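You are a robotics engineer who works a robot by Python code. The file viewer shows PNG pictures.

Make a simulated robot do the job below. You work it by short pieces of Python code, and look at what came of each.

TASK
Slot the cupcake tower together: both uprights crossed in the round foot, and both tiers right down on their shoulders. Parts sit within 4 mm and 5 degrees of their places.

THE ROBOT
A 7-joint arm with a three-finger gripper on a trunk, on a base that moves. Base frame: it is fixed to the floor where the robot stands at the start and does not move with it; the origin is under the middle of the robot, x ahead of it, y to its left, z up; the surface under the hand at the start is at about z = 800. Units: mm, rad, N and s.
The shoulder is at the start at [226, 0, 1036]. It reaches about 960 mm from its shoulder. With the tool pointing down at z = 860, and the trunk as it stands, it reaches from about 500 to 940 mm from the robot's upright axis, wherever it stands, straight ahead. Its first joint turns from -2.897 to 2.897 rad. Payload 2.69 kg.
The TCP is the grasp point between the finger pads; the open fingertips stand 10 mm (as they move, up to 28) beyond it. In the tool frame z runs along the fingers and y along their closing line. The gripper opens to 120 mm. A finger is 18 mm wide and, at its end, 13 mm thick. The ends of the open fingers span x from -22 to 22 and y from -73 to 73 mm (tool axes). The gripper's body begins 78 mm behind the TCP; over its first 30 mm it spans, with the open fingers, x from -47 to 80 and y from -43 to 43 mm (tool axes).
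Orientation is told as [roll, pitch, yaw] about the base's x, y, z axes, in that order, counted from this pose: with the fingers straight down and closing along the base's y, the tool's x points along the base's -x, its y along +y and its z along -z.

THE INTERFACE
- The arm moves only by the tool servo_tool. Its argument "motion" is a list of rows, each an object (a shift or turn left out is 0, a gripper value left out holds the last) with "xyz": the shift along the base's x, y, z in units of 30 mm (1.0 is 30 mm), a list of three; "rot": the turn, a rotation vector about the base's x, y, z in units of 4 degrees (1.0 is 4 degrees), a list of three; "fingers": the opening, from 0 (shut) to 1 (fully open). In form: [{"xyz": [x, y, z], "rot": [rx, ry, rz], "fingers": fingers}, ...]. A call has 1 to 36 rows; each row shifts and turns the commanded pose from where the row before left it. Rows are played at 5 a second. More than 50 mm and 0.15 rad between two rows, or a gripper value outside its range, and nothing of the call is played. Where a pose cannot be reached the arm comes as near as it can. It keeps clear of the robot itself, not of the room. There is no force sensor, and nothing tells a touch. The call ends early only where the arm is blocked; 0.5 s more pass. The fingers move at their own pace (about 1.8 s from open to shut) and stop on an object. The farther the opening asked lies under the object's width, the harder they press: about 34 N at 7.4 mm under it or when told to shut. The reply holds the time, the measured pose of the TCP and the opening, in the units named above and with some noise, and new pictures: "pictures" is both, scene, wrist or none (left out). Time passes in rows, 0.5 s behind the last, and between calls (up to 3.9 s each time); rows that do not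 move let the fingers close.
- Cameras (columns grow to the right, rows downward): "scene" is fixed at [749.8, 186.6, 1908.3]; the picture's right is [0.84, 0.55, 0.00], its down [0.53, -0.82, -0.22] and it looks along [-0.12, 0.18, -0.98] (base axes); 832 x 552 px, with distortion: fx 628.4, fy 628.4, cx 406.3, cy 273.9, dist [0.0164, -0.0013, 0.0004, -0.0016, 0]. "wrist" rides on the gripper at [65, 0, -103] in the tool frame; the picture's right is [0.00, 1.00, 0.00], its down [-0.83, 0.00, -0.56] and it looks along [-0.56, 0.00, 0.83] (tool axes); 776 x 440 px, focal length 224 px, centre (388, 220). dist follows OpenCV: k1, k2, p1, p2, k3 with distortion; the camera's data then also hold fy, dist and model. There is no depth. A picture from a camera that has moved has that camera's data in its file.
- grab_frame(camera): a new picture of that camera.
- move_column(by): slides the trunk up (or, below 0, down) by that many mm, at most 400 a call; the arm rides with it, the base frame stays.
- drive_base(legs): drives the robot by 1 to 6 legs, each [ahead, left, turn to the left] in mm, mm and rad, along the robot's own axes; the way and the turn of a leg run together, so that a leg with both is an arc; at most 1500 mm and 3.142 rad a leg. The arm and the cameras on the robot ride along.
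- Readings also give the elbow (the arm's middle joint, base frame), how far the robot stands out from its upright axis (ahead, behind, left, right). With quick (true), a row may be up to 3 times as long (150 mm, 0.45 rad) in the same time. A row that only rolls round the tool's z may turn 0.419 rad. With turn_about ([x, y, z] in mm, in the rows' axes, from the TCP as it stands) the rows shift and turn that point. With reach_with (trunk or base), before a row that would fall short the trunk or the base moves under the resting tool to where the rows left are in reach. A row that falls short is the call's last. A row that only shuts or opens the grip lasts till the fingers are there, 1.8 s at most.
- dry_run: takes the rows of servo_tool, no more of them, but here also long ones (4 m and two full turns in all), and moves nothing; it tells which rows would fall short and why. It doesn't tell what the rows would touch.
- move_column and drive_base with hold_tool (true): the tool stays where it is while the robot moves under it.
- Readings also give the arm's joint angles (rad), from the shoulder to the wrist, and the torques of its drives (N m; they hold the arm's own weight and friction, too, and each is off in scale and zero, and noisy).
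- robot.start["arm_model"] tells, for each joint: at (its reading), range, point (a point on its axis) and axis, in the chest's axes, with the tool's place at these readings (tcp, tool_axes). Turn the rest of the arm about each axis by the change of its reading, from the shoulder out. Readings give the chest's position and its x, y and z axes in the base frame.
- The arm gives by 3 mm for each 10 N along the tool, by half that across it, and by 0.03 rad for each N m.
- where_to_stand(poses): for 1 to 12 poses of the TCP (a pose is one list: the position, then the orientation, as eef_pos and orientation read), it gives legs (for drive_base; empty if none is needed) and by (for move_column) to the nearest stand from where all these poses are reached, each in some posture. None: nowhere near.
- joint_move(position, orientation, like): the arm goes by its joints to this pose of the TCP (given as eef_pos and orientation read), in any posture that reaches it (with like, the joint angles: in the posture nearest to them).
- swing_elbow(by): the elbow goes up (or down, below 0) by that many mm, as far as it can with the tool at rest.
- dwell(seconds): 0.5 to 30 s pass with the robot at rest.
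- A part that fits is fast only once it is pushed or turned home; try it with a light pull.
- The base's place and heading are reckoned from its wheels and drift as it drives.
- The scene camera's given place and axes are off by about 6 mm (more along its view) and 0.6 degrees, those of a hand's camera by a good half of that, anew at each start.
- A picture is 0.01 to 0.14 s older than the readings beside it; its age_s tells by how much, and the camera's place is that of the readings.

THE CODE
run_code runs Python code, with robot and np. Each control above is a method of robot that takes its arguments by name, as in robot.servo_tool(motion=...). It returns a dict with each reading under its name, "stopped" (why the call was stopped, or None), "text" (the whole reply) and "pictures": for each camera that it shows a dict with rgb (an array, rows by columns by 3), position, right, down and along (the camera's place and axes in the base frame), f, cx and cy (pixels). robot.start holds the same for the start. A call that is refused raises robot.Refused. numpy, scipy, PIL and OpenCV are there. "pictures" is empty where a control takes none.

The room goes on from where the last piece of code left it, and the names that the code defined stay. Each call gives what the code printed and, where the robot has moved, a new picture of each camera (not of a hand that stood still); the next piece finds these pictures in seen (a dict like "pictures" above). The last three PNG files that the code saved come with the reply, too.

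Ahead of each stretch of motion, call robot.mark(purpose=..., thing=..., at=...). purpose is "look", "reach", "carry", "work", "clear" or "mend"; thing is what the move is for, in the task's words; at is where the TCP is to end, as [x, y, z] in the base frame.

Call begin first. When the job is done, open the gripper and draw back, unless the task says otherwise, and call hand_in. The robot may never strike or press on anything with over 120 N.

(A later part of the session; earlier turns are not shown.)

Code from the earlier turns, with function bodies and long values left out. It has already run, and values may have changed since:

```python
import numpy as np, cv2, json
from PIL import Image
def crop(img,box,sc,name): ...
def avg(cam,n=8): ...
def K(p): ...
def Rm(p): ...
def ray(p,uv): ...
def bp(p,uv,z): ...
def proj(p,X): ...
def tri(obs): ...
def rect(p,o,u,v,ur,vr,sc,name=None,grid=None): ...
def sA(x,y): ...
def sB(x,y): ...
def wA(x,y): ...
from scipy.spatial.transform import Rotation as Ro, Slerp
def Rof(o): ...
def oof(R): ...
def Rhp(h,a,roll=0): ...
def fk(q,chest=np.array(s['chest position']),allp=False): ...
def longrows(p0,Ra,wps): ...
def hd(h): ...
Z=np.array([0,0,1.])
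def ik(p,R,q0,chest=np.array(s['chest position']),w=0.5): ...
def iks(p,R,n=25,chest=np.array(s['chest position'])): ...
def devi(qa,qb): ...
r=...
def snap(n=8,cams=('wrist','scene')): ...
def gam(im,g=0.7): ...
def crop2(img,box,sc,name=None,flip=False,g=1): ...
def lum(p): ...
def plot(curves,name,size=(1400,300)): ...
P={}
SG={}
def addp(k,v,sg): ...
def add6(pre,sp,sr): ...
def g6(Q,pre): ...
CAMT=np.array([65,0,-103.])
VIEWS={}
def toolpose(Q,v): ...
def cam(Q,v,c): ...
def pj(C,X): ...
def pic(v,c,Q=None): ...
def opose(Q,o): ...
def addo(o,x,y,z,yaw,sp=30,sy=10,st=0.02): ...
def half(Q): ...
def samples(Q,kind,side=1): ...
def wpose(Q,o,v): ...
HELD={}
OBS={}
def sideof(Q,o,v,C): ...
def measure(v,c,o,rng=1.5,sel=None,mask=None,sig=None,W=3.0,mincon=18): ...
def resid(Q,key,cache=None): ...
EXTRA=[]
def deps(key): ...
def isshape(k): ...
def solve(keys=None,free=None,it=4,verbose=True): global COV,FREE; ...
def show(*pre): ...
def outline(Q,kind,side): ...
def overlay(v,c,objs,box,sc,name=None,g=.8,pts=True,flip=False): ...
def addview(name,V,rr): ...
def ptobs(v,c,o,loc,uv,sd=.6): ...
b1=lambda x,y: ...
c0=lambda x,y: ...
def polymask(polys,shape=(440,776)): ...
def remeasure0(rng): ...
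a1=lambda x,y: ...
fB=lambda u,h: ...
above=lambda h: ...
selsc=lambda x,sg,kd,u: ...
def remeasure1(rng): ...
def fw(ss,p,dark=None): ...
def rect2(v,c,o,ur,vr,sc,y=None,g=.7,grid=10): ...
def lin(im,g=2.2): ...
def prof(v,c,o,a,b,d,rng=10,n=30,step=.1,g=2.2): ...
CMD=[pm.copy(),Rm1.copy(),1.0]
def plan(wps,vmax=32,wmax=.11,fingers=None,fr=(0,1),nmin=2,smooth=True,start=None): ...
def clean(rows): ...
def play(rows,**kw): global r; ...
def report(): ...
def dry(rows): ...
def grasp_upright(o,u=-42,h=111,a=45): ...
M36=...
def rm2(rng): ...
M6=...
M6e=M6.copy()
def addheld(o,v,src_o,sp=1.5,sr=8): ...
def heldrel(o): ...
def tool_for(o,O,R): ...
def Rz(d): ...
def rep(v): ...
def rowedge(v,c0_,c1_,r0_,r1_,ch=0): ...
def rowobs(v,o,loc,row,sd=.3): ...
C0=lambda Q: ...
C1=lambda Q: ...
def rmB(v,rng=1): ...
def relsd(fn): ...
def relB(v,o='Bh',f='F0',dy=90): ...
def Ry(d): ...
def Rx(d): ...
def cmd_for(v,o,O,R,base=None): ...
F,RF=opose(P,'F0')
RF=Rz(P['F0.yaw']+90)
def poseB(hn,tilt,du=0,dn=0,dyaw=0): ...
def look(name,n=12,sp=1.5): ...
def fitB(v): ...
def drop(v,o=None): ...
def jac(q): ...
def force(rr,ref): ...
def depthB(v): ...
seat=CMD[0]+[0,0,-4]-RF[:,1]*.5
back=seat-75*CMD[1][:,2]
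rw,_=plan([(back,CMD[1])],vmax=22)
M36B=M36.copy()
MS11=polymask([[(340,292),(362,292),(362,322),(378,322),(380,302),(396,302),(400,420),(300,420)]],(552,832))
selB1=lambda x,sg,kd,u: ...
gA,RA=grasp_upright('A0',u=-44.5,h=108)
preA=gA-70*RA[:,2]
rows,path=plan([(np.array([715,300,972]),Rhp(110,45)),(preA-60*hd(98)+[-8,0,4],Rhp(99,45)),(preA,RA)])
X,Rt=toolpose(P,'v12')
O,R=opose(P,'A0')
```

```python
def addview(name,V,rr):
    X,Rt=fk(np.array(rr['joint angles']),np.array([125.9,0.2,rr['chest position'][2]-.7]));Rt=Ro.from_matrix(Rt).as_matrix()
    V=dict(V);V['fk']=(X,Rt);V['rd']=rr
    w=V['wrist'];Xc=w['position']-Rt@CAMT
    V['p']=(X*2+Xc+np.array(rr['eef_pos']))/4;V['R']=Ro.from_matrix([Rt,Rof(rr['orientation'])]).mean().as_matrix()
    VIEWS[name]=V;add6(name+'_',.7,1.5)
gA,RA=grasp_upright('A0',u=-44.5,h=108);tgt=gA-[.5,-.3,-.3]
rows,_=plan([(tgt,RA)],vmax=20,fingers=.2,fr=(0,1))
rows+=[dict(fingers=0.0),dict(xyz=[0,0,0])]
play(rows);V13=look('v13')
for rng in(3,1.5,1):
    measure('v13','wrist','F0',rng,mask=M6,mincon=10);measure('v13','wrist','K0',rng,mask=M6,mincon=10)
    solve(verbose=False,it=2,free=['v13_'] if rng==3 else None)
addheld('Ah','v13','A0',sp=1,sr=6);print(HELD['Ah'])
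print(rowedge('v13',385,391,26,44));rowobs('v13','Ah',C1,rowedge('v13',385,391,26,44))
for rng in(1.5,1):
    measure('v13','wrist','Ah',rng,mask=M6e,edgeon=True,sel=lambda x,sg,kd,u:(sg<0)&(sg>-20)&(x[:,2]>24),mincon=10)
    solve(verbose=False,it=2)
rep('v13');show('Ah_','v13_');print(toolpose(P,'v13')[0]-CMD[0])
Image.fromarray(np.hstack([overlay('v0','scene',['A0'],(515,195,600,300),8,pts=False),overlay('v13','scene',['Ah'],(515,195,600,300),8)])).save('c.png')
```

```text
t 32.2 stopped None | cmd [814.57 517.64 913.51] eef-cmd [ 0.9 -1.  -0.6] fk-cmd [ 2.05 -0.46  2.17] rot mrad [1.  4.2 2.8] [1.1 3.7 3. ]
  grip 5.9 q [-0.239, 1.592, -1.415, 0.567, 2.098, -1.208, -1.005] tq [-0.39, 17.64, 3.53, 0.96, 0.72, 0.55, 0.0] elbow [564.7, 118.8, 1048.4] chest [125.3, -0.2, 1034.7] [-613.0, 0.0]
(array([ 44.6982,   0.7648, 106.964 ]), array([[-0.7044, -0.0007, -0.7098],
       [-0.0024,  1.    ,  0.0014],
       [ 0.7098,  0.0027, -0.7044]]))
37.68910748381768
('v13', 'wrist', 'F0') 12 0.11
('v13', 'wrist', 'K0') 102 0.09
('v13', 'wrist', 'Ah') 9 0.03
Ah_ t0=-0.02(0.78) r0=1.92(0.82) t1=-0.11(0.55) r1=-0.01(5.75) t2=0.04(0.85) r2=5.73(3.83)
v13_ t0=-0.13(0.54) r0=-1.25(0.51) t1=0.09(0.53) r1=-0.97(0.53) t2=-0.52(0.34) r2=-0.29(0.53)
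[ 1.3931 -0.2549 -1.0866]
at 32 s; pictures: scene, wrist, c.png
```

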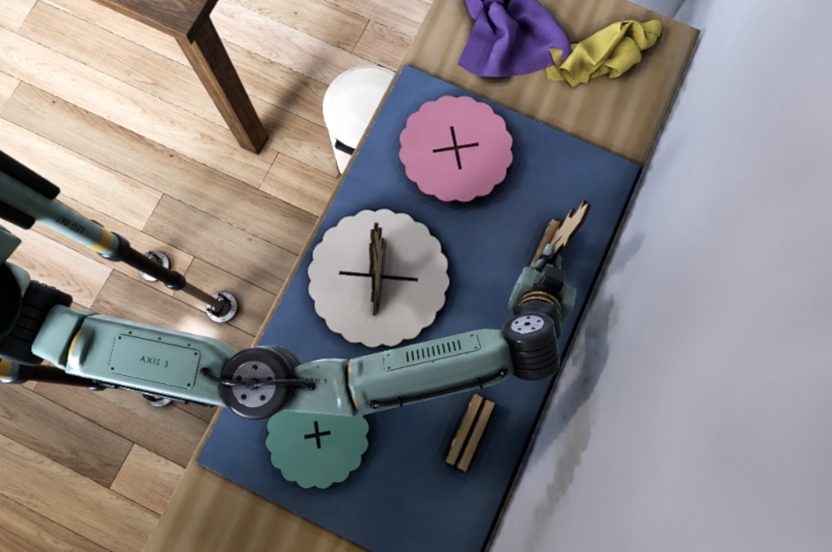

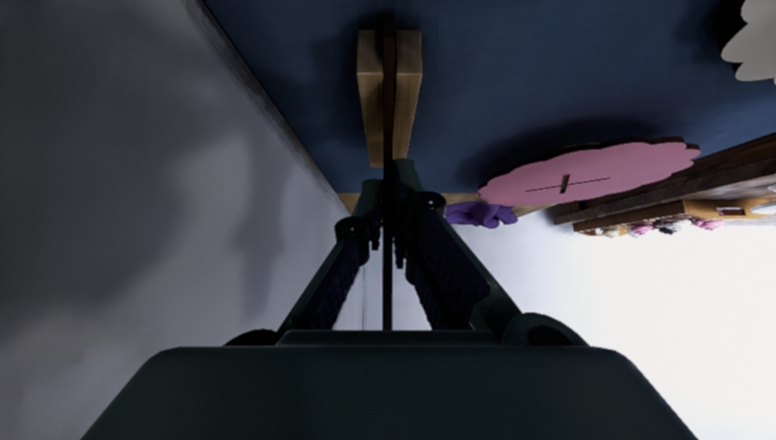

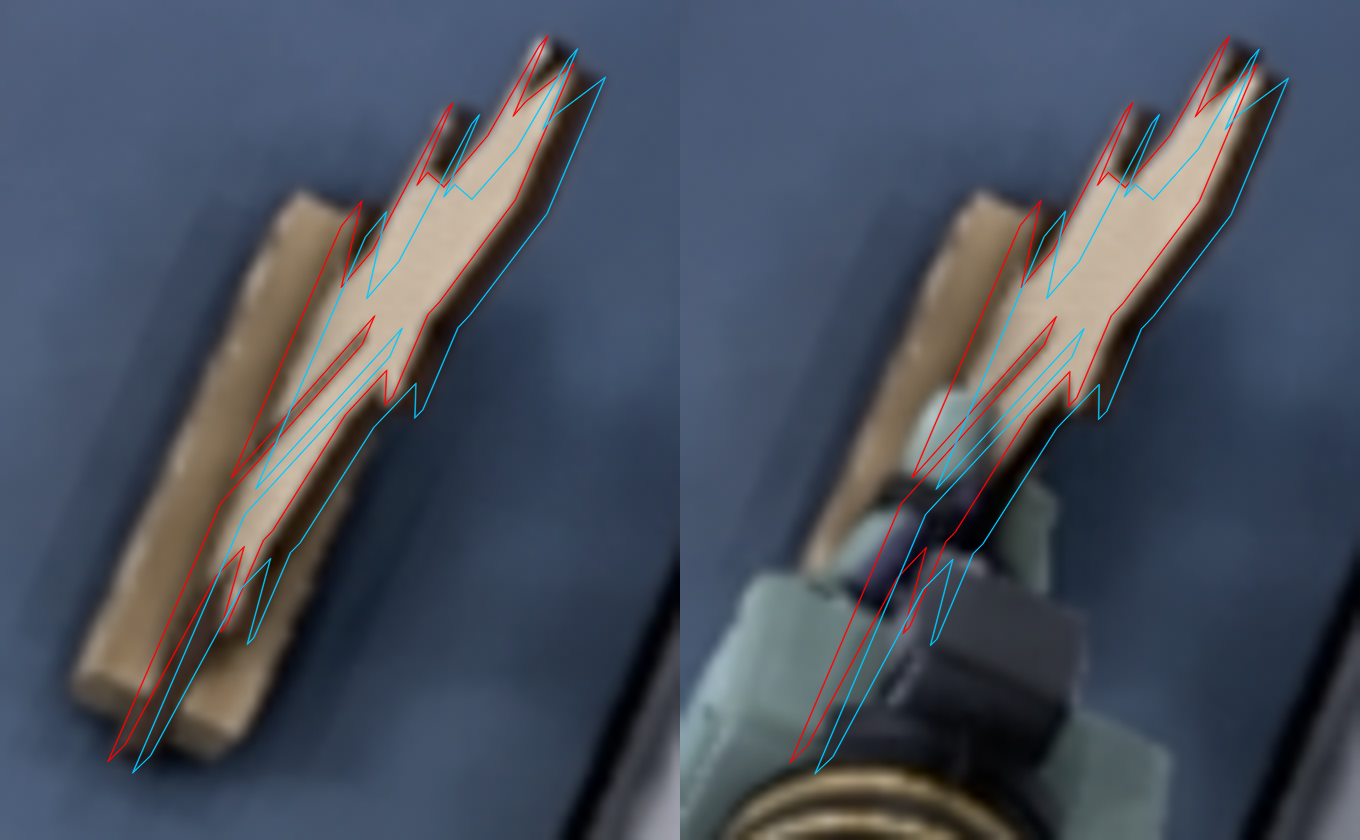

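```python
F,_=opose(P,'F0');RFA=Rz(P['F0.yaw'])
ZB=F[2]-14.3;TOP=ZB+P['U.h9'];print(TOP)
hov,Rh=tool_for('Ah',np.array([F[0],F[1],TOP+16]),RFA);print(hov,oof(Rh))
c=CMD[0].copy();Rc=CMD[1].copy()
wpsA=[(c+[0,0,45],Rc),(np.array([797,502,1030]),Rhp(95,45)),(np.array([730,440,1160]),Rhp(78,45)),(np.array([635,368,1205]),Rhp(50,45)),(hov+[12,1,6],Rhp(31,45)),(hov,Rh)]
rows,path=plan(wpsA,vmax=30,wmax=.1);print(np.array([p for p,_ in path]).round());dry(rows)
dry(rows+[dict(xyz=[0,0,-273/30/4])]*4)
```

```text
1066.6607490964636
[ 541.0462  339.6151 1189.6925] [-0.0007 -0.7892  0.4896]
[[ 815.  518.  921.]
 [ 815.  518.  939.]
 [ 814.  517.  967.]
 [ 808.  512.  995.]
 [ 800.  504. 1022.]
 [ 791.  496. 1049.]
 [ 780.  486. 1076.]
 [ 768.  475. 1103.]
 [ 756.  463. 1127.]
 [ 742.  450. 1148.]
 [ 727.  437. 1163.]
 [ 711.  423. 1175.]
 [ 693.  408. 1187.]
 [ 674.  392. 1197.]
 [ 654.  378. 1203.]
 [ 633.  367. 1205.]
 [ 610.  357. 1204.]
 [ 585.  348. 1201.]
 [ 561.  342. 1197.]
 [ 546.  340. 1193.]
 [ 541.  340. 1190.]]
21 every row is in reach
25 every row is in reach
at 32 s; pictures: scene, wrist
```

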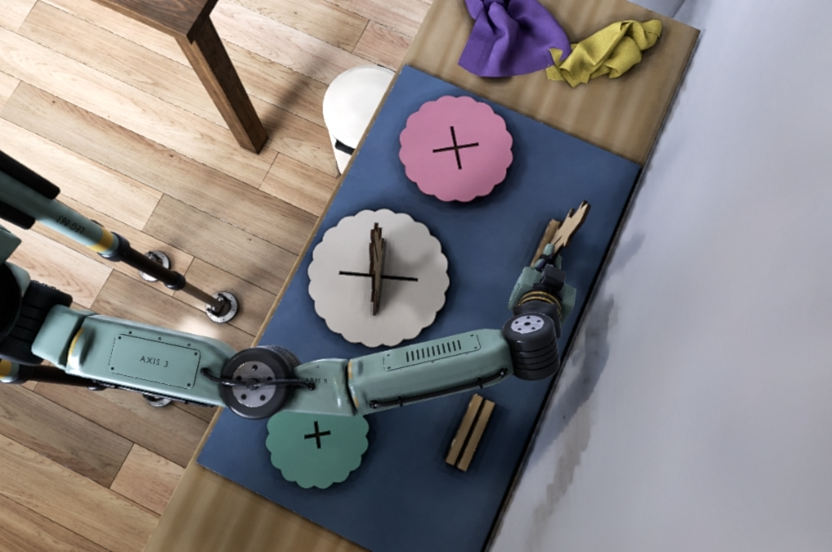

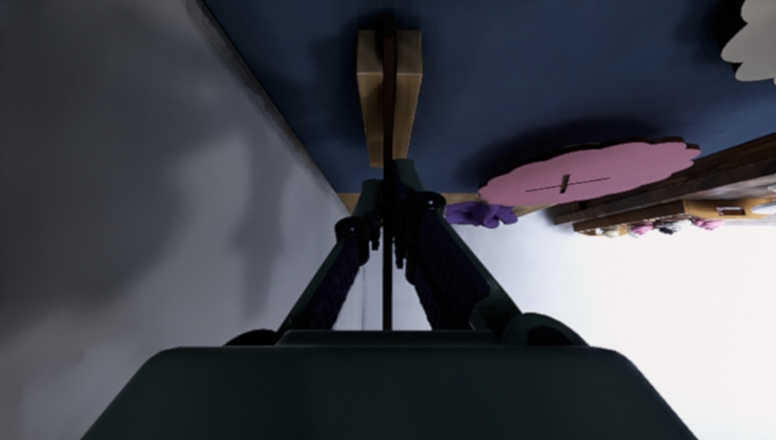

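```python
robot.mark(purpose='carry',thing='upright with the slot at its bottom',at=list(map(float,hov-[0,0,272.5])))
rows.append(dict(xyz=[0,0,0]));play(rows);V14=look('v14')
Image.fromarray(np.hstack([overlay('v14','wrist',['B1','Ah'],(330,0,450,180),5,g=.7),overlay('v14','scene',['B1','Ah'],(320,160,440,340),5,g=.7)])).save('a.png')
```

```text
t 37.2 stopped None | cmd [ 541.05  339.62 1189.69] eef-cmd [ 1.8  2.  -0.1] fk-cmd [1.3  1.59 1.  ] rot mrad [ 0.9  0.4 -3.1] [-0.3  0.1 -4.8]
  grip 5.9 q [0.234, 2.058, -0.899, 2.004, 1.515, -1.792, 1.356] tq [-0.16, 8.08, 4.14, -4.59, -0.92, 0.19, 0.01] elbow [532.1, -44.8, 1223.2] chest [126.0, 0.9, 1036.7] [-613.0, 0.0]
at 37 s; pictures: scene, wrist, a.png
```

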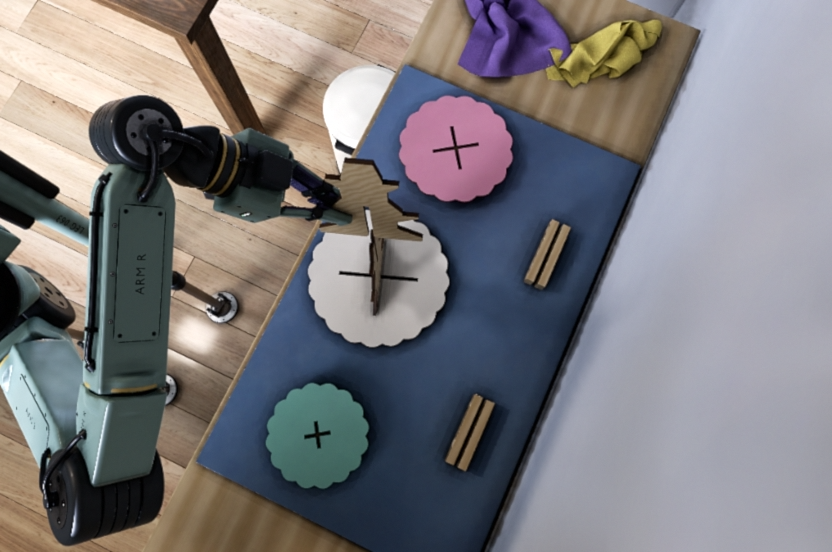

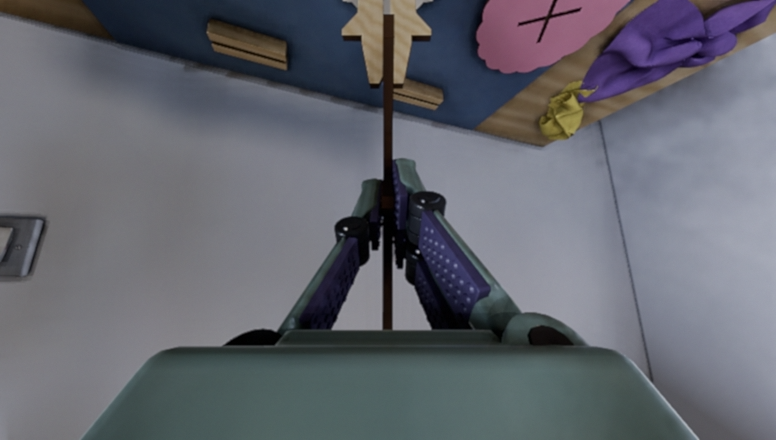

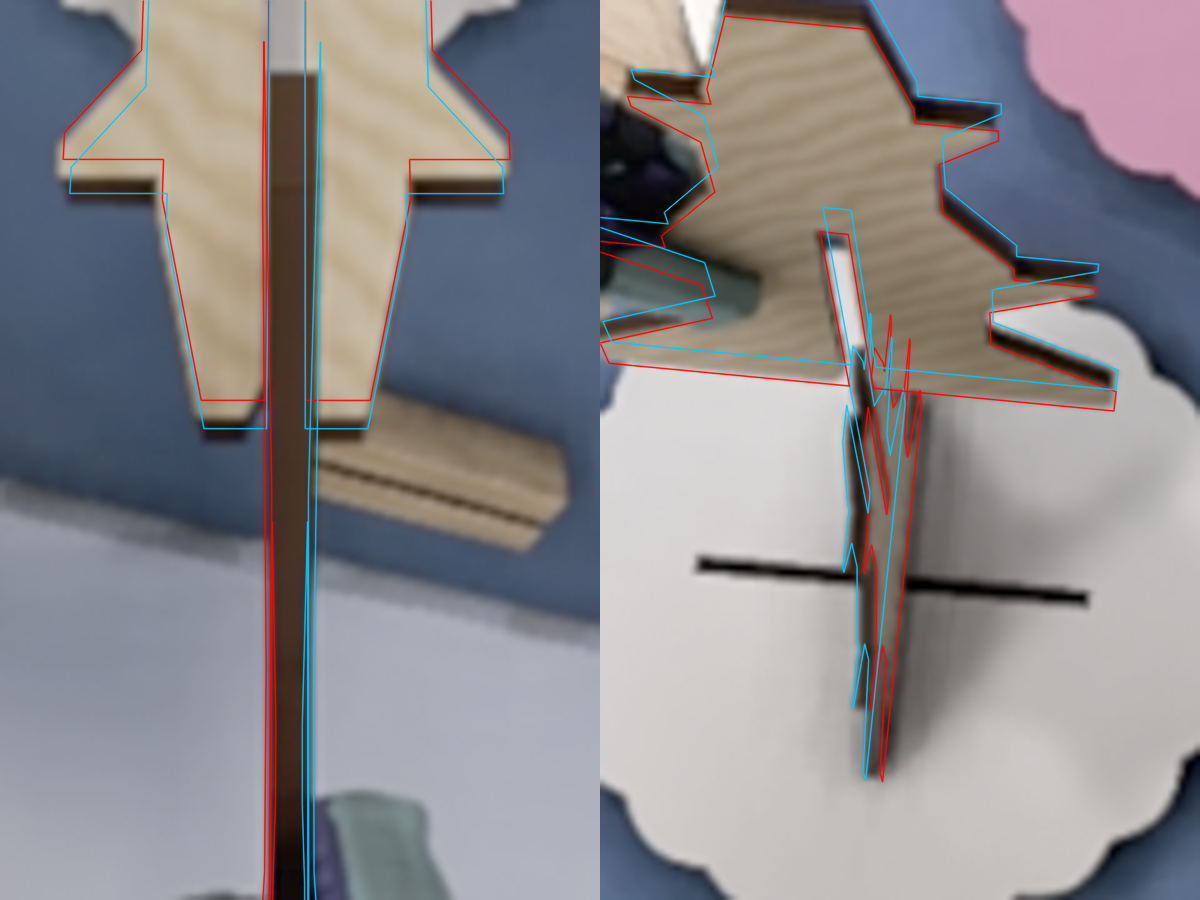

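```python
def infoot(o,dy):
    def fn(Q):
        O,R=opose(Q,o);F_,RF_=opose(Q,'F0');RF_=RF_@Rz(dy);d=RF_.T@(O-F_)
        return np.array([d[0]/.7,d[1]/.2,(d[2]+14.3)/1.5,(Q[o+'.yaw']-Q['F0.yaw']-dy)/.15,Q[o+'.b']/.15])
    EXTRA.append((fn,[o+'.','F0.']))
addo('B1',F[0],F[1],F[2]-14.3,P['F0.yaw']+90,sp=10,sy=3,st=1.5);infoot('B1',90)
MAh=M6.copy();MAh[10:170,380:398]=True
selAh=lambda x,sg,kd,u:((sg>0)&(sg!=20))|np.isin(sg,(-13,-12))|((np.abs(sg)==20)&(np.abs(x[:,0])>22))
measure('v14','wrist','K0',3,mask=MAh,mincon=10);solve(verbose=False,it=2,free=['v14_'])
for rng in(3,1.5,1,1):
    measure('v14','wrist','K0',rng,mask=MAh,mincon=10)
    measure('v14','wrist','B1',rng,mask=MAh,mincon=10,sel=lambda x,sg,kd,u:(sg!=13)|True)
    measure('v14','wrist','Ah',rng,mask=M6e,edgeon=True,sel=lambda x,sg,kd,u:(sg<0)&(sg>-20),mincon=10)
    measure('v14','scene','Ah',rng,sel=lambda x,sg,kd,u:selAh(x,sg,kd,u)&~((sg==30)&(x[:,2]<45)),W=2)
    solve(verbose=False,it=2)
rep('v14');show('B1.','Ah_','v14_','U.','sc_','wm_','F0.')
def relA(v,b='B1'):
    def fn(Q):
        O,R=wpose(Q,'Ah',v);Ob,Rb=opose(Q,b);F_,RF_=opose(Q,'F0');T=Ob+Rb@[0,0,Q['U.h9']]
        return np.r_[RF_.T@(O-F_),RF_.T@(T-F_),np.degrees(Ro.from_matrix(RF_.T@R).as_rotvec())]
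    v0,sd=relsd(fn);print('A bottom',v0[:3].round(2),'B top',v0[3:6].round(2),'A rot',v0[6:].round(2),'| sd',sd.round(2));return v0
relA('v14');print(toolpose(P,'v14')[0]-CMD[0])
Image.fromarray(np.hstack([overlay('v14','wrist',['B1','Ah'],(335,0,445,110),8,g=.7),overlay('v14','scene',['B1','Ah'],(320,150,430,260),8,g=.7)])).save('a.png')
crop2(V14['scene']['f32'],(345,200,400,255),16,'b.png',g=.7)
```

```text
('v14', 'wrist', 'K0') 66 0.06
('v14', 'wrist', 'B1') 37 0.05
('v14', 'wrist', 'Ah') 17 0.05
('v14', 'scene', 'Ah') 80 0.09
B1. x=580.08(0.55) y=360.85(0.55) z=813.36(0.93) yaw=118.13(0.09) a=-0.40(0.10) b=0.08(0.06)
Ah_ t0=0.22(0.50) r0=1.62(0.48) t1=-0.33(0.49) r1=-0.61(0.88) t2=0.01(0.73) r2=2.54(1.38)
v14_ t0=-1.29(0.68) r0=0.82(0.61) t1=0.20(0.63) r1=-0.96(0.77) t2=-1.04(0.47) r2=-0.75(0.68)
U. w0=69.48(0.12) h0=18.91(0.21) w1=36.02(0.07) h1=51.29(0.25) h2=79.04(0.22) w2=61.82(0.10) h4=106.96(0.23) d=5.94(0.09) w3=42.08(0.33) w4=25.89(0.05) h5=150.99(0.31) h6=182.86(0.31) w5=38.81(0.07) h8=207.13(0.31) w6=21.38(0.14) w7=14.00(0.04) h9=255.77(0.36) hsB=128.91(0.65) hsA=129.70(0.44) t=6.00(0.01) ws=6.60(0.01) hn=8.36(0.72)
sc_ t0=-0.79(0.54) r0=-0.66(0.54) t1=-0.73(0.66) r1=-2.91(0.68) t2=-0.65(1.61) r2=7.76(1.20) f=-1.95(0.78) x=-0.30(0.38) y=-0.69(0.34)
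wm_ t0=0.76(0.54) r0=-6.00(0.55) t1=-0.20(0.50) r1=-5.20(1.22) t2=-0.53(0.76) r2=3.07(0.53)
F0. x=580.13(0.52) y=360.88(0.50) z=824.72(0.81) yaw=28.19(0.07) a=0.04(0.01) b=0.00(0.01)
A bottom [  1.01   1.7  257.18] B top [ -1.84   0.52 244.41] A rot [-0.01 -0.1  -0.43] | sd [0.12 0.15 0.6  0.4  0.14 0.48 0.03 0.03 0.04]
[-0.1611  1.8525 -0.788 ]
at 37 s; pictures: a.png, b.png
```

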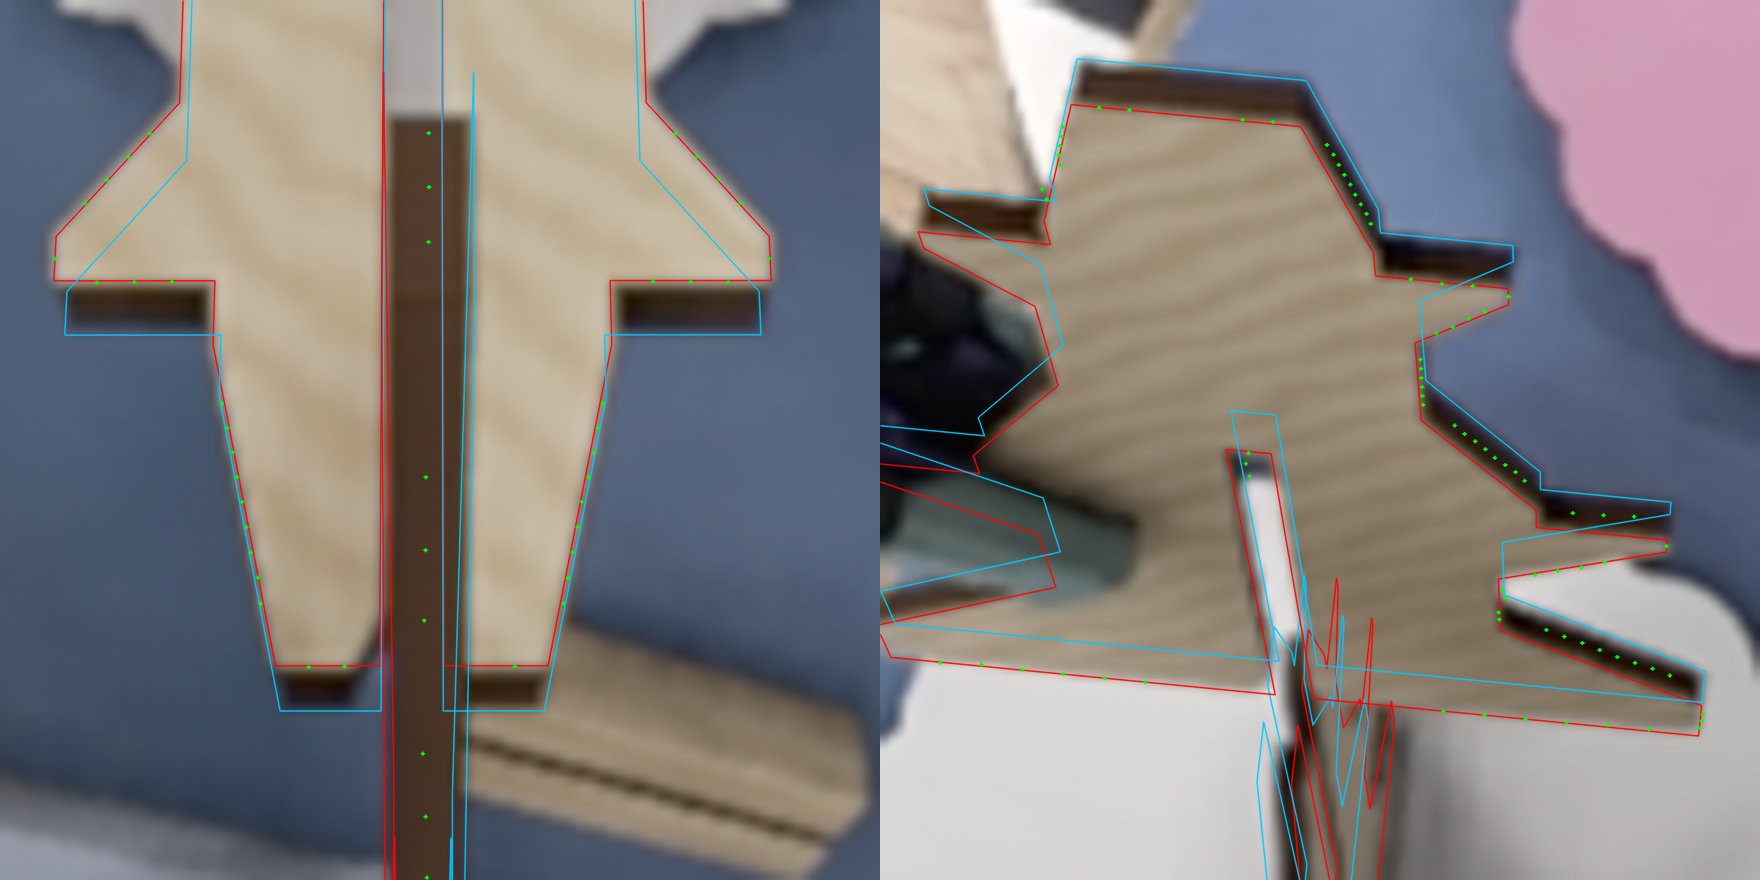

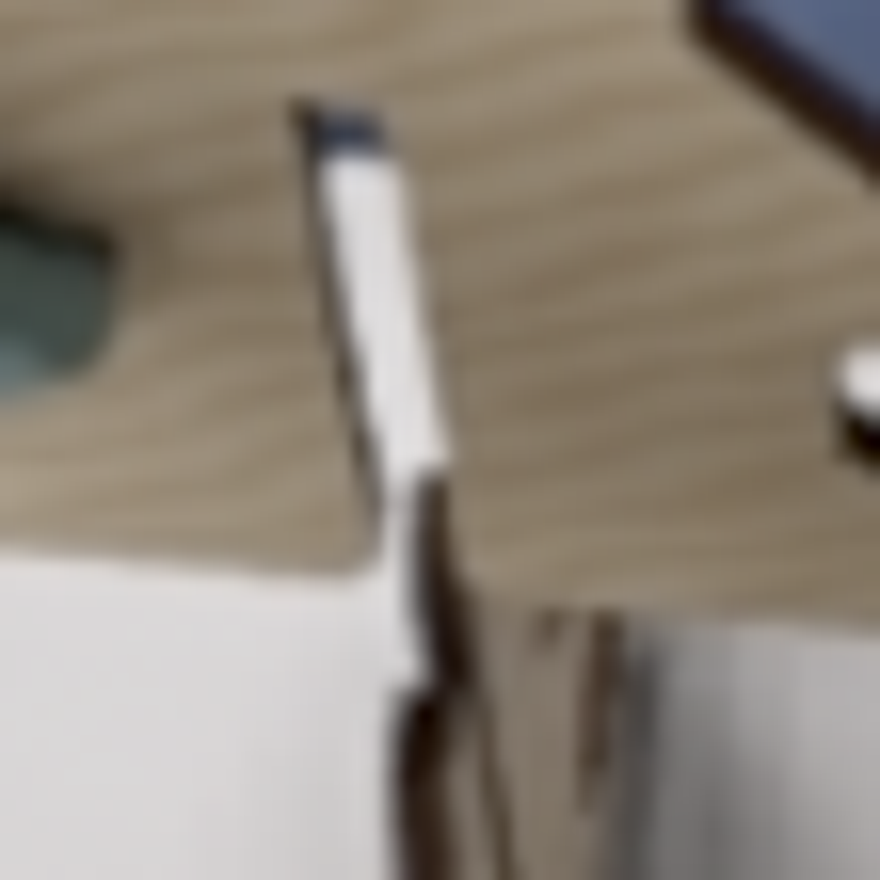

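```python
drop('v14','B1');solve(verbose=False,it=2)
F,_=opose(P,'F0');RFA=Rz(P['F0.yaw']);relA('v14')
def poseA(h,du=0,dn=0,tilt=0,dyaw=0):
    Rt_=RFA@Ry(-tilt);piv=F+[0,0,-14]
    return piv+Rt_@[0,0,h+14]+RFA@[du,dn,0],Rt_@Rz(dyaw)
hs=[254,249,244,239,233,224,210,194,178,162,148,137,129,123,118,113,107,100]
wp=[cmd_for('v14','Ah',*poseA(h,0.2,0.6)) for h in hs]
wp[0]=((wp[0][0]*[1,1,0]*.7+CMD[0]*[1,1,0]*.3+wp[0][0]*Z),wp[0][1])
rows=longrows(CMD[0],CMD[1],wp);print(wp[1][0]-CMD[0])
robot.mark(purpose='work',thing='upright with the slot at its bottom, crossed into the first upright',at=list(map(float,cmd_for('v14','Ah',*poseA(-14))[0])))
play(rows);V15=look('v15')
Image.fromarray(np.hstack([overlay('v15','wrist',['B1','Ah'],(280,0,500,220),4,g=.7),overlay('v15','scene',['B1','Ah'],(320,180,430,290),8,g=.7)])).save('a.png')
```

```text
A bottom [  1.04   1.72 257.17] B top [ -0.01   0.16 241.41] A rot [-0.02 -0.11 -0.43] | sd [0.12 0.15 0.61 6.7  0.97 1.53 0.03 0.03 0.04]
[ 0.0325 -1.4236 -8.0795]
t 41.1 stopped None | cmd [ 541.08  338.19 1032.61] eef-cmd [ 1.1  2.2 -1. ] fk-cmd [0.51 0.49 0.7 ] rot mrad [ 1.  -0.2 -2. ] [ 1.1  0.9 -3.9]
  grip 5.9 q [0.276, 1.892, -1.169, 2.328, 1.288, -1.655, 1.58] tq [0.06, 7.84, 5.4, -3.7, -1.02, 0.07, 0.02] elbow [556.5, -62.2, 1163.3] chest [126.1, 0.9, 1036.4] [-613.0, 0.0]
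at 41 s; pictures: scene, wrist, a.png
```

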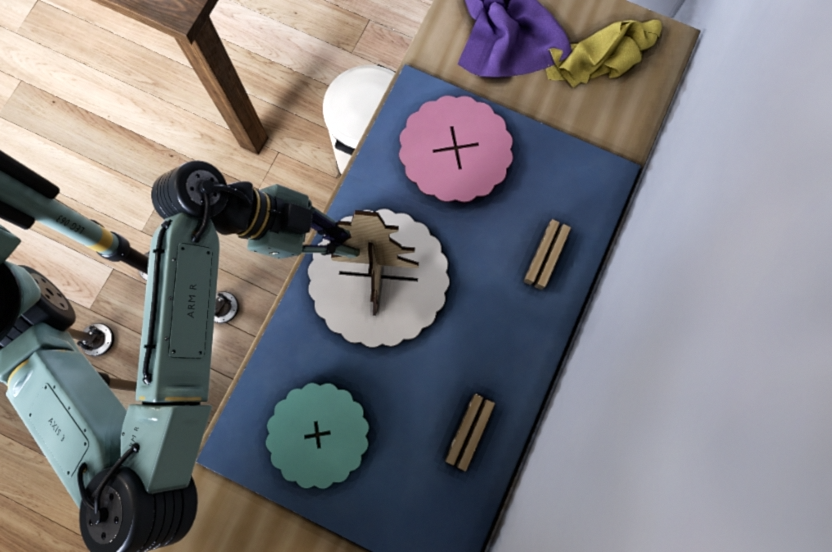

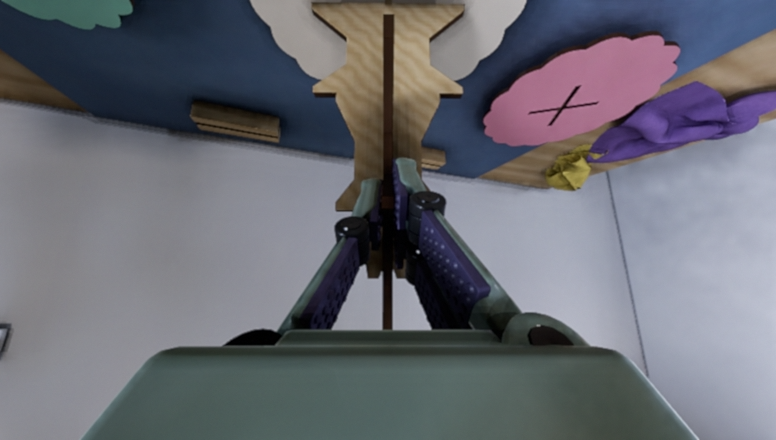

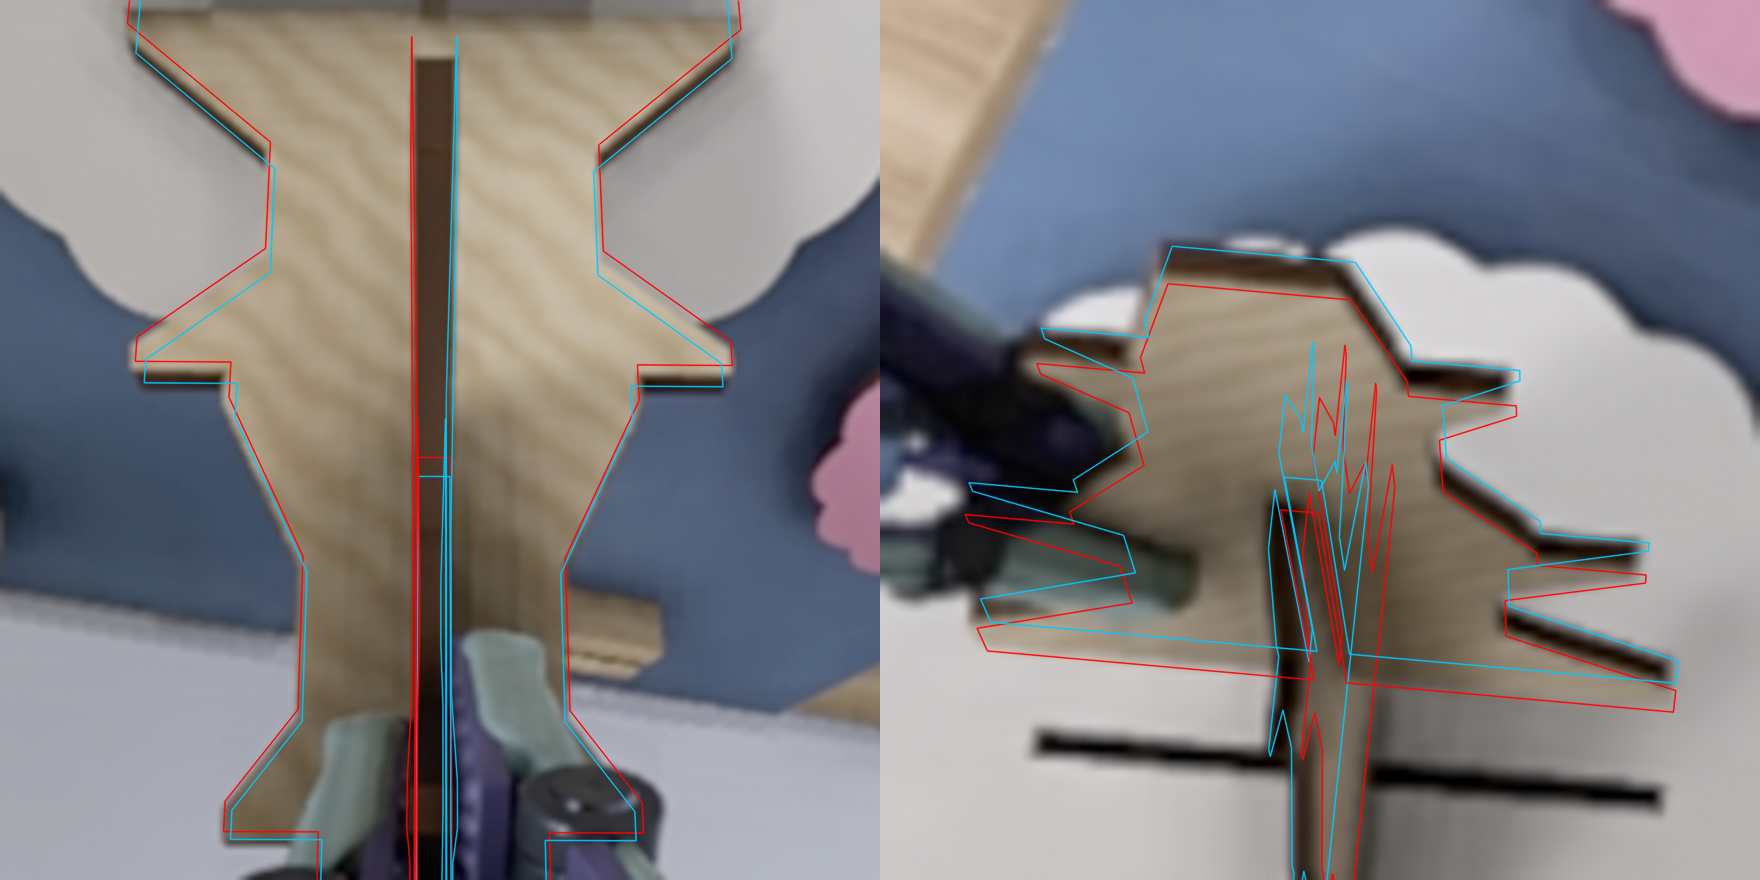

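```python
def silh(v,c,o,dil=3):
    C=cam(P,v,c);O,R=wpose(P,o,v);m=np.zeros(VIEWS[v][c]['rgb'].shape[:2],np.uint8)
    if o[0] in'AB':
        a,b=[pj(C,O+x@R.T) for x in outline(P,o[0],1)]
        pol=[a,b]+[np.array([a[i],a[i+1],b[i+1],b[i]]) for i in range(len(a)-1)]
    else:
        x=outline(P,o[0],1)[0];pol=[pj(C,O+x@R.T),pj(C,O+(x-[0,0,P[o[0]+'.t']])@R.T)]
    for p in pol: cv2.fillPoly(m,[(p.clip(-3000,3000)*16).astype(np.int32)],1,8,4)
    return cv2.dilate(m,np.ones((2*dil+1,)*2,np.uint8))>0
def fitA(v,tiers=True):
    selA=lambda x,sg,kd,u:((sg>0)&(sg<20))|np.isin(sg,(-13,))|((np.abs(sg)==20)&(np.abs(x[:,0])>25)&(x[:,0]>-60)&SELBOT)
    for rng in(3,1.5,1):
        m=MAh|silh(v,'wrist','B1',4)
        for o in(('F0','K0','G0') if tiers else('F0',)): measure(v,'wrist',o,rng,mask=m,mincon=10)
        if rng<3:
            measure(v,'wrist','Ah',rng,mask=M6e,edgeon=True,sel=lambda x,sg,kd,u:(sg<0)&(sg>-20),mincon=10)
            measure(v,'scene','Ah',rng,sel=selA,W=2)
        solve(verbose=False,it=2,free=[v+'_'] if rng==3 else None)
    rep(v);x=relA(v);print('true-cmd',toolpose(P,v)[0]-CMD[0]);return x
SELBOT=True
fitA('v15')
for rng in(2.5,1.2,1):
    measure('v15','wrist','B1',rng,mask=MAh,mincon=10,sel=lambda x,sg,kd,u:(x[:,2]>19)&(np.abs(sg)<20));solve(verbose=False,it=2,free=['B1.'])
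show('B1.','F0.','Ah_');relA('v15')
overlay('v15','wrist',['B1','F0'],(280,0,500,220),5,'a.png',g=.7)
drop('v15','B1')
```

```text
('v15', 'wrist', 'F0') 24 0.06
('v15', 'wrist', 'K0') 108 0.1
('v15', 'wrist', 'G0') 19 0.05
('v15', 'wrist', 'Ah') 18 0.09
('v15', 'scene', 'Ah') 67 0.08
A bottom [ -0.42  -0.14 100.4 ] B top [ -0.03   0.16 241.23] A rot [-0.04 -0.08  0.04] | sd [0.12 0.06 0.31 6.69 0.97 1.52 0.02 0.03 0.03]
true-cmd [-0.1394  0.8245 -0.8205]
B1. x=580.05(0.08) y=360.61(0.06) z=812.42(0.08) yaw=117.99(0.05) a=-0.49(0.04) b=0.06(0.02)
F0. x=580.11(0.00) y=360.85(0.00) z=824.55(0.00) yaw=28.18(0.00) a=0.04(0.00) b=0.01(0.00)
Ah_ t0=0.04(0.00) r0=1.66(0.00) t1=-0.27(0.00) r1=-1.77(0.00) t2=0.24(0.00) r2=1.39(0.00)
A bottom [ -0.42  -0.14 100.4 ] B top [ -2.36   0.27 243.39] A rot [-0.04 -0.08  0.04] | sd [0.   0.   0.   0.18 0.06 0.08 0.   0.   0.  ]
at 41 s; pictures: a.png
```

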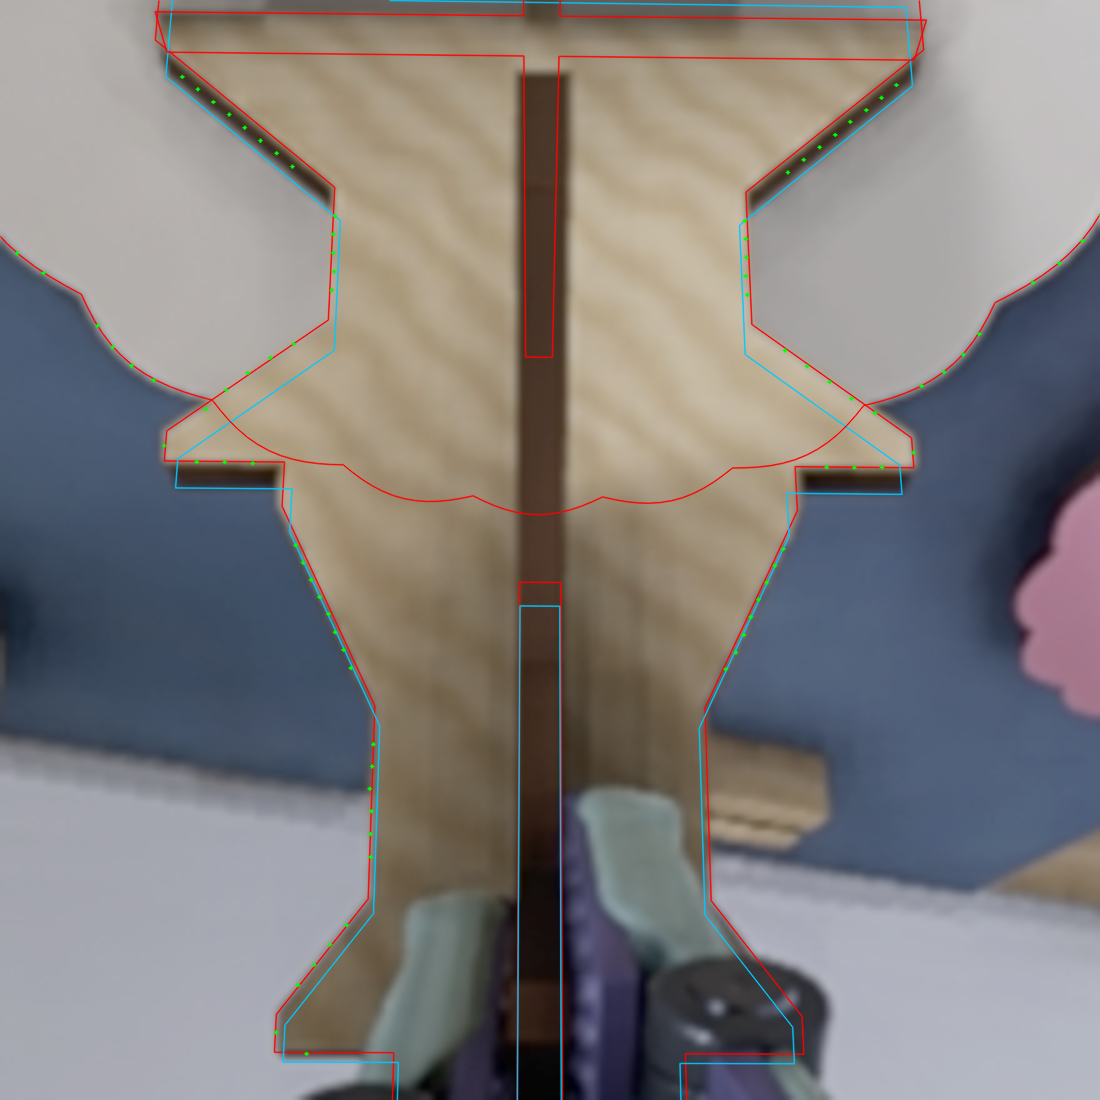

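```python
solve(verbose=False,it=2);F,_=opose(P,'F0');RFA=Rz(P['F0.yaw'])
wp=[cmd_for('v15','Ah',*poseA(h,0,0,t)) for h,t in((94,.1),(82,.2),(67,.4),(52,.6),(38,.8),(26,1),(17,1.1),(11,1.2),(7,1.2),(5,1.2),(4.2,1.2))]
rows=longrows(CMD[0],CMD[1],wp);play(rows);V16=look('v16')
SELBOT=False
def relA2(v):
    return relB(v,'Ah','F0',0)
fitA('v16');relA2('v16');print(force(r,[VIEWS['v15']['rd']]))
Image.fromarray(np.hstack([np.array(crop2(V16['wrist']['f32'],(345,0,435,110),8,g=.6)),overlay('v16','scene',['Ah','F0'],(320,200,430,310),8,g=.7)])).save('a.png')
```

```text
t 43.5 stopped None | cmd [539.17 337.43 935.47] eef-cmd [ 0.8  0.1 -0.2] fk-cmd [0.71 0.36 1.5 ] rot mrad [ 2.6  2.5 -0.6] [ 1.4  1.9 -2.5]
  grip 5.9 q [0.258, 1.808, -1.435, 2.447, 1.028, -1.593, 1.73] tq [-0.61, 8.14, 4.52, -1.84, -1.13, -0.13, 0.08] elbow [570.8, -53.8, 1124.0] chest [126.0, 0.9, 1036.2] [-613.0, 0.0]
('v16', 'wrist', 'F0') 51 0.05
('v16', 'wrist', 'K0') 106 0.1
('v16', 'wrist', 'G0') 27 0.07
('v16', 'wrist', 'Ah') 18 0.35
('v16', 'scene', 'Ah') 50 0.12
A bottom [-0.91 -0.69  5.46] B top [ -0.04   0.14 241.32] A rot [ 0.04 -1.05  0.04] | sd [0.11 0.03 0.24 6.7  0.97 1.52 0.01 0.03 0.03]
true-cmd [ 0.2092  0.1256 -0.0401]
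near [-67.89  -0.73   4.23] far [66.08 -0.64  6.69] rot [ 0.04 -1.05  0.04] | sd [0.11 0.03 0.26 0.11 0.05 0.23 0.01 0.03 0.03]
[-3.8233 -1.439  -3.1972  0.4527 -1.206  -0.2596]
at 44 s; pictures: scene, wrist, a.png
```

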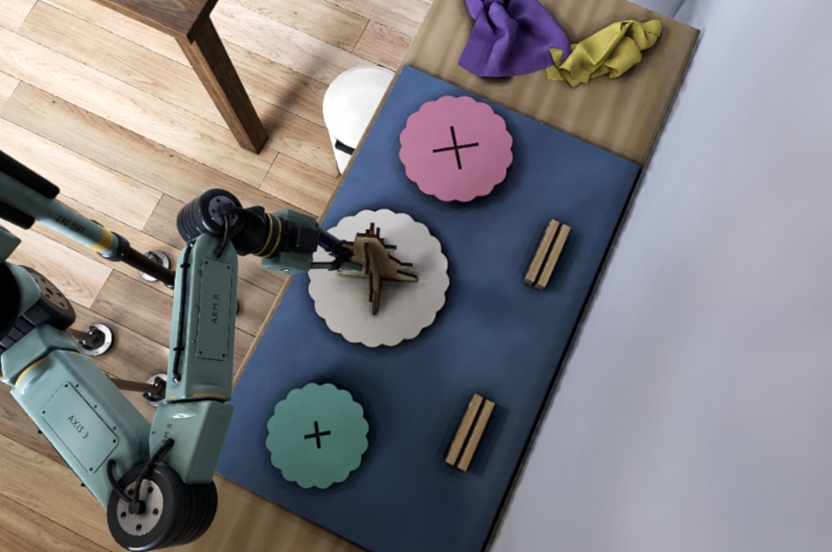

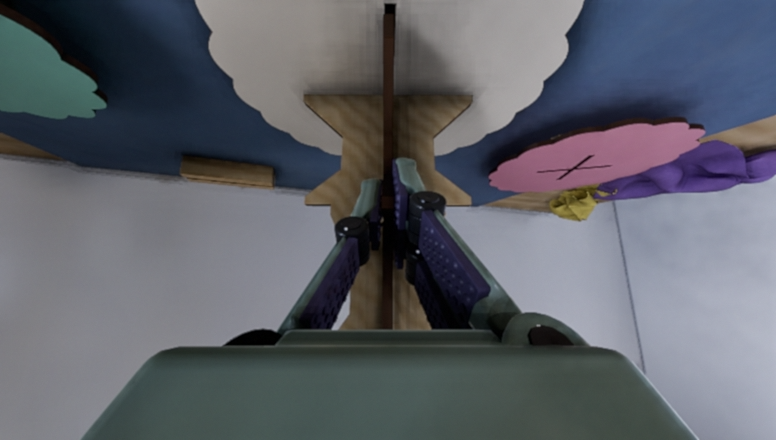

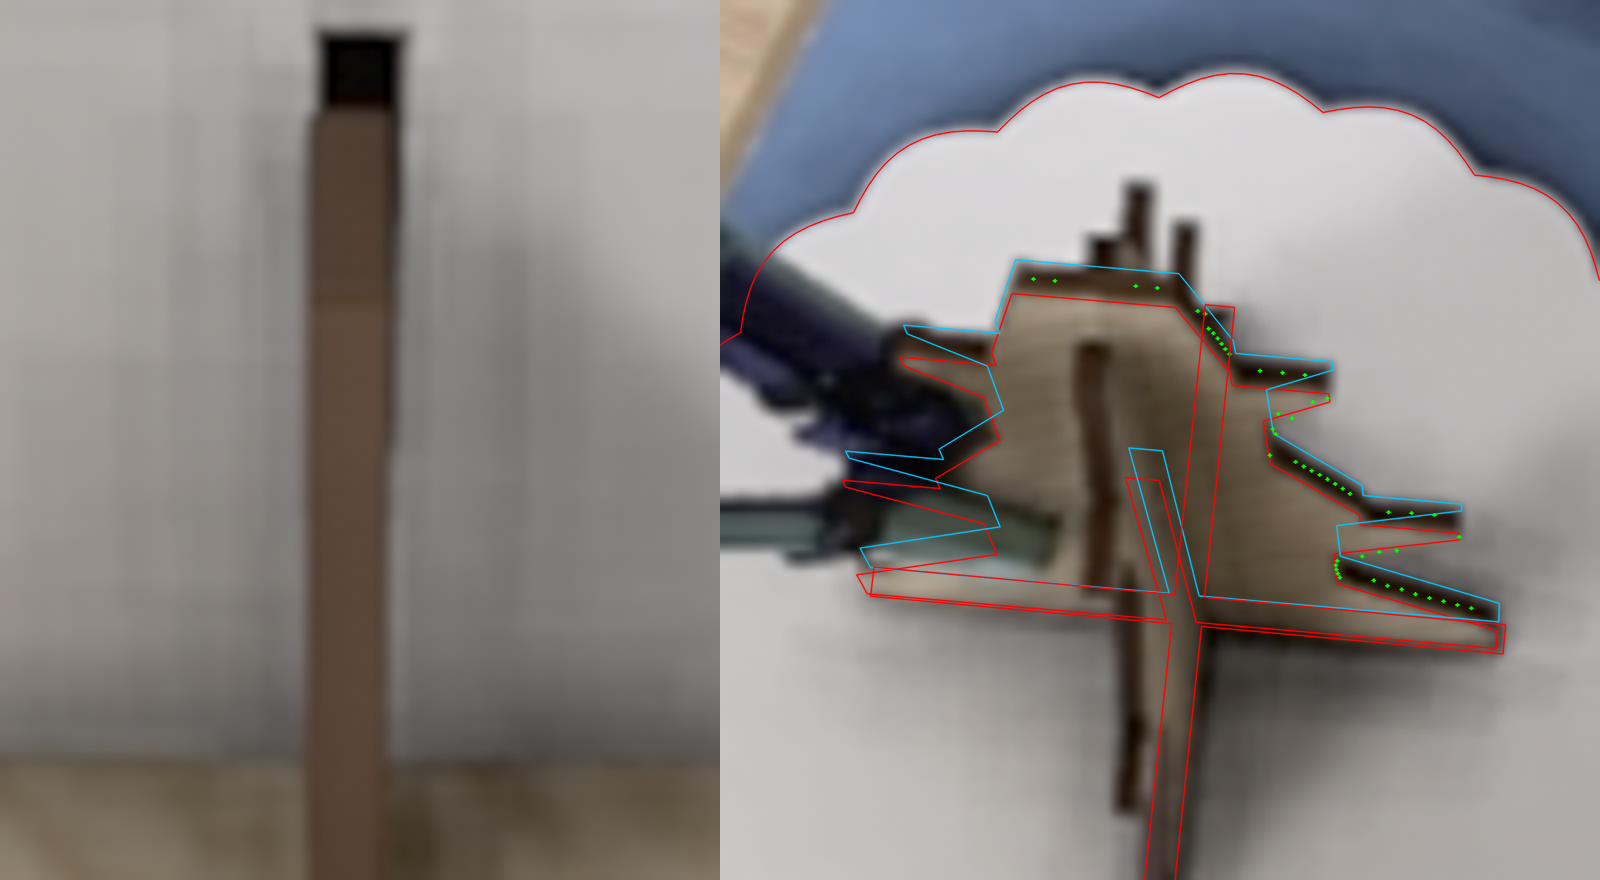

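```python
drop('v16','Ah');solve(verbose=False,it=2);relA2('v16')
wp=[cmd_for('v16','Ah',*poseA(h,0,n,t)) for h,n,t in((3.6,-.4,1.2),(2.2,-.25,1.2),(1.2,-.1,1.2),(.4,.1,1.2),(-.4,.3,1.2),(-1.2,.4,1.2),(-2.2,.3,1.1),(-3.2,.1,1.0))]
rows=longrows(CMD[0],CMD[1],wp);play(rows);V17=look('v17')
def fitpose(v,objs=('F0','K0','G0'),mask=None):
    for rng in(3,1.5,1):
        m=(MAh|silh(v,'wrist','B1',6)) if mask is None else mask
        for o in objs: measure(v,'wrist',o,rng,mask=m,mincon=10)
        solve(verbose=False,it=2,free=[v+'_'],keys=[k for k in OBS if k[0]==v])
    rep(v);print('true-cmd',toolpose(P,v)[0]-CMD[0])
fitpose('v17');relA2('v17');print(force(r,[VIEWS['v16']['rd']]))
Image.fromarray(np.hstack([np.array(crop2(V17['wrist']['f32'],(345,0,435,110),8,g=.6)),overlay('v17','scene',['Ah','F0'],(320,200,430,310),8,g=.7)])).save('a.png')
```

```text
near [-67.73  -0.77   3.82] far [66.25 -0.7   6.36] rot [ 0.04 -1.09  0.03] | sd [0.14 0.03 0.29 0.14 0.06 0.27 0.01 0.04 0.03]
t 45.3 stopped None | cmd [539.29 338.63 927.34] eef-cmd [0.4 0.3 0.2] fk-cmd [ 0.01 -0.53  1.84] rot mrad [ 6.6 -3.7 -2.7] [ 5.8 -5.3 -4.6]
  grip 5.9 q [0.25, 1.799, -1.461, 2.454, 0.998, -1.597, 1.747] tq [-0.49, 7.7, 4.5, -1.39, -0.58, -0.07, 0.02] elbow [574.3, -54.0, 1121.0] chest [126.1, 1.0, 1036.2] [-613.0, 0.0]
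('v17', 'wrist', 'F0') 46 0.05
('v17', 'wrist', 'K0') 104 0.1
('v17', 'wrist', 'G0') 26 0.06
true-cmd [-0.9788 -0.3915 -0.1683]
near [-67.83   0.5   -4.55] far [66.13  0.54 -1.28] rot [ 0.07 -1.4   0.02] | sd [0.02 0.02 0.02 0.02 0.01 0.02 0.   0.01 0.01]
[-0.7325 -1.5988  0.6857 -0.1078  0.4218  0.1921]
at 45 s; pictures: scene, wrist, a.png
```

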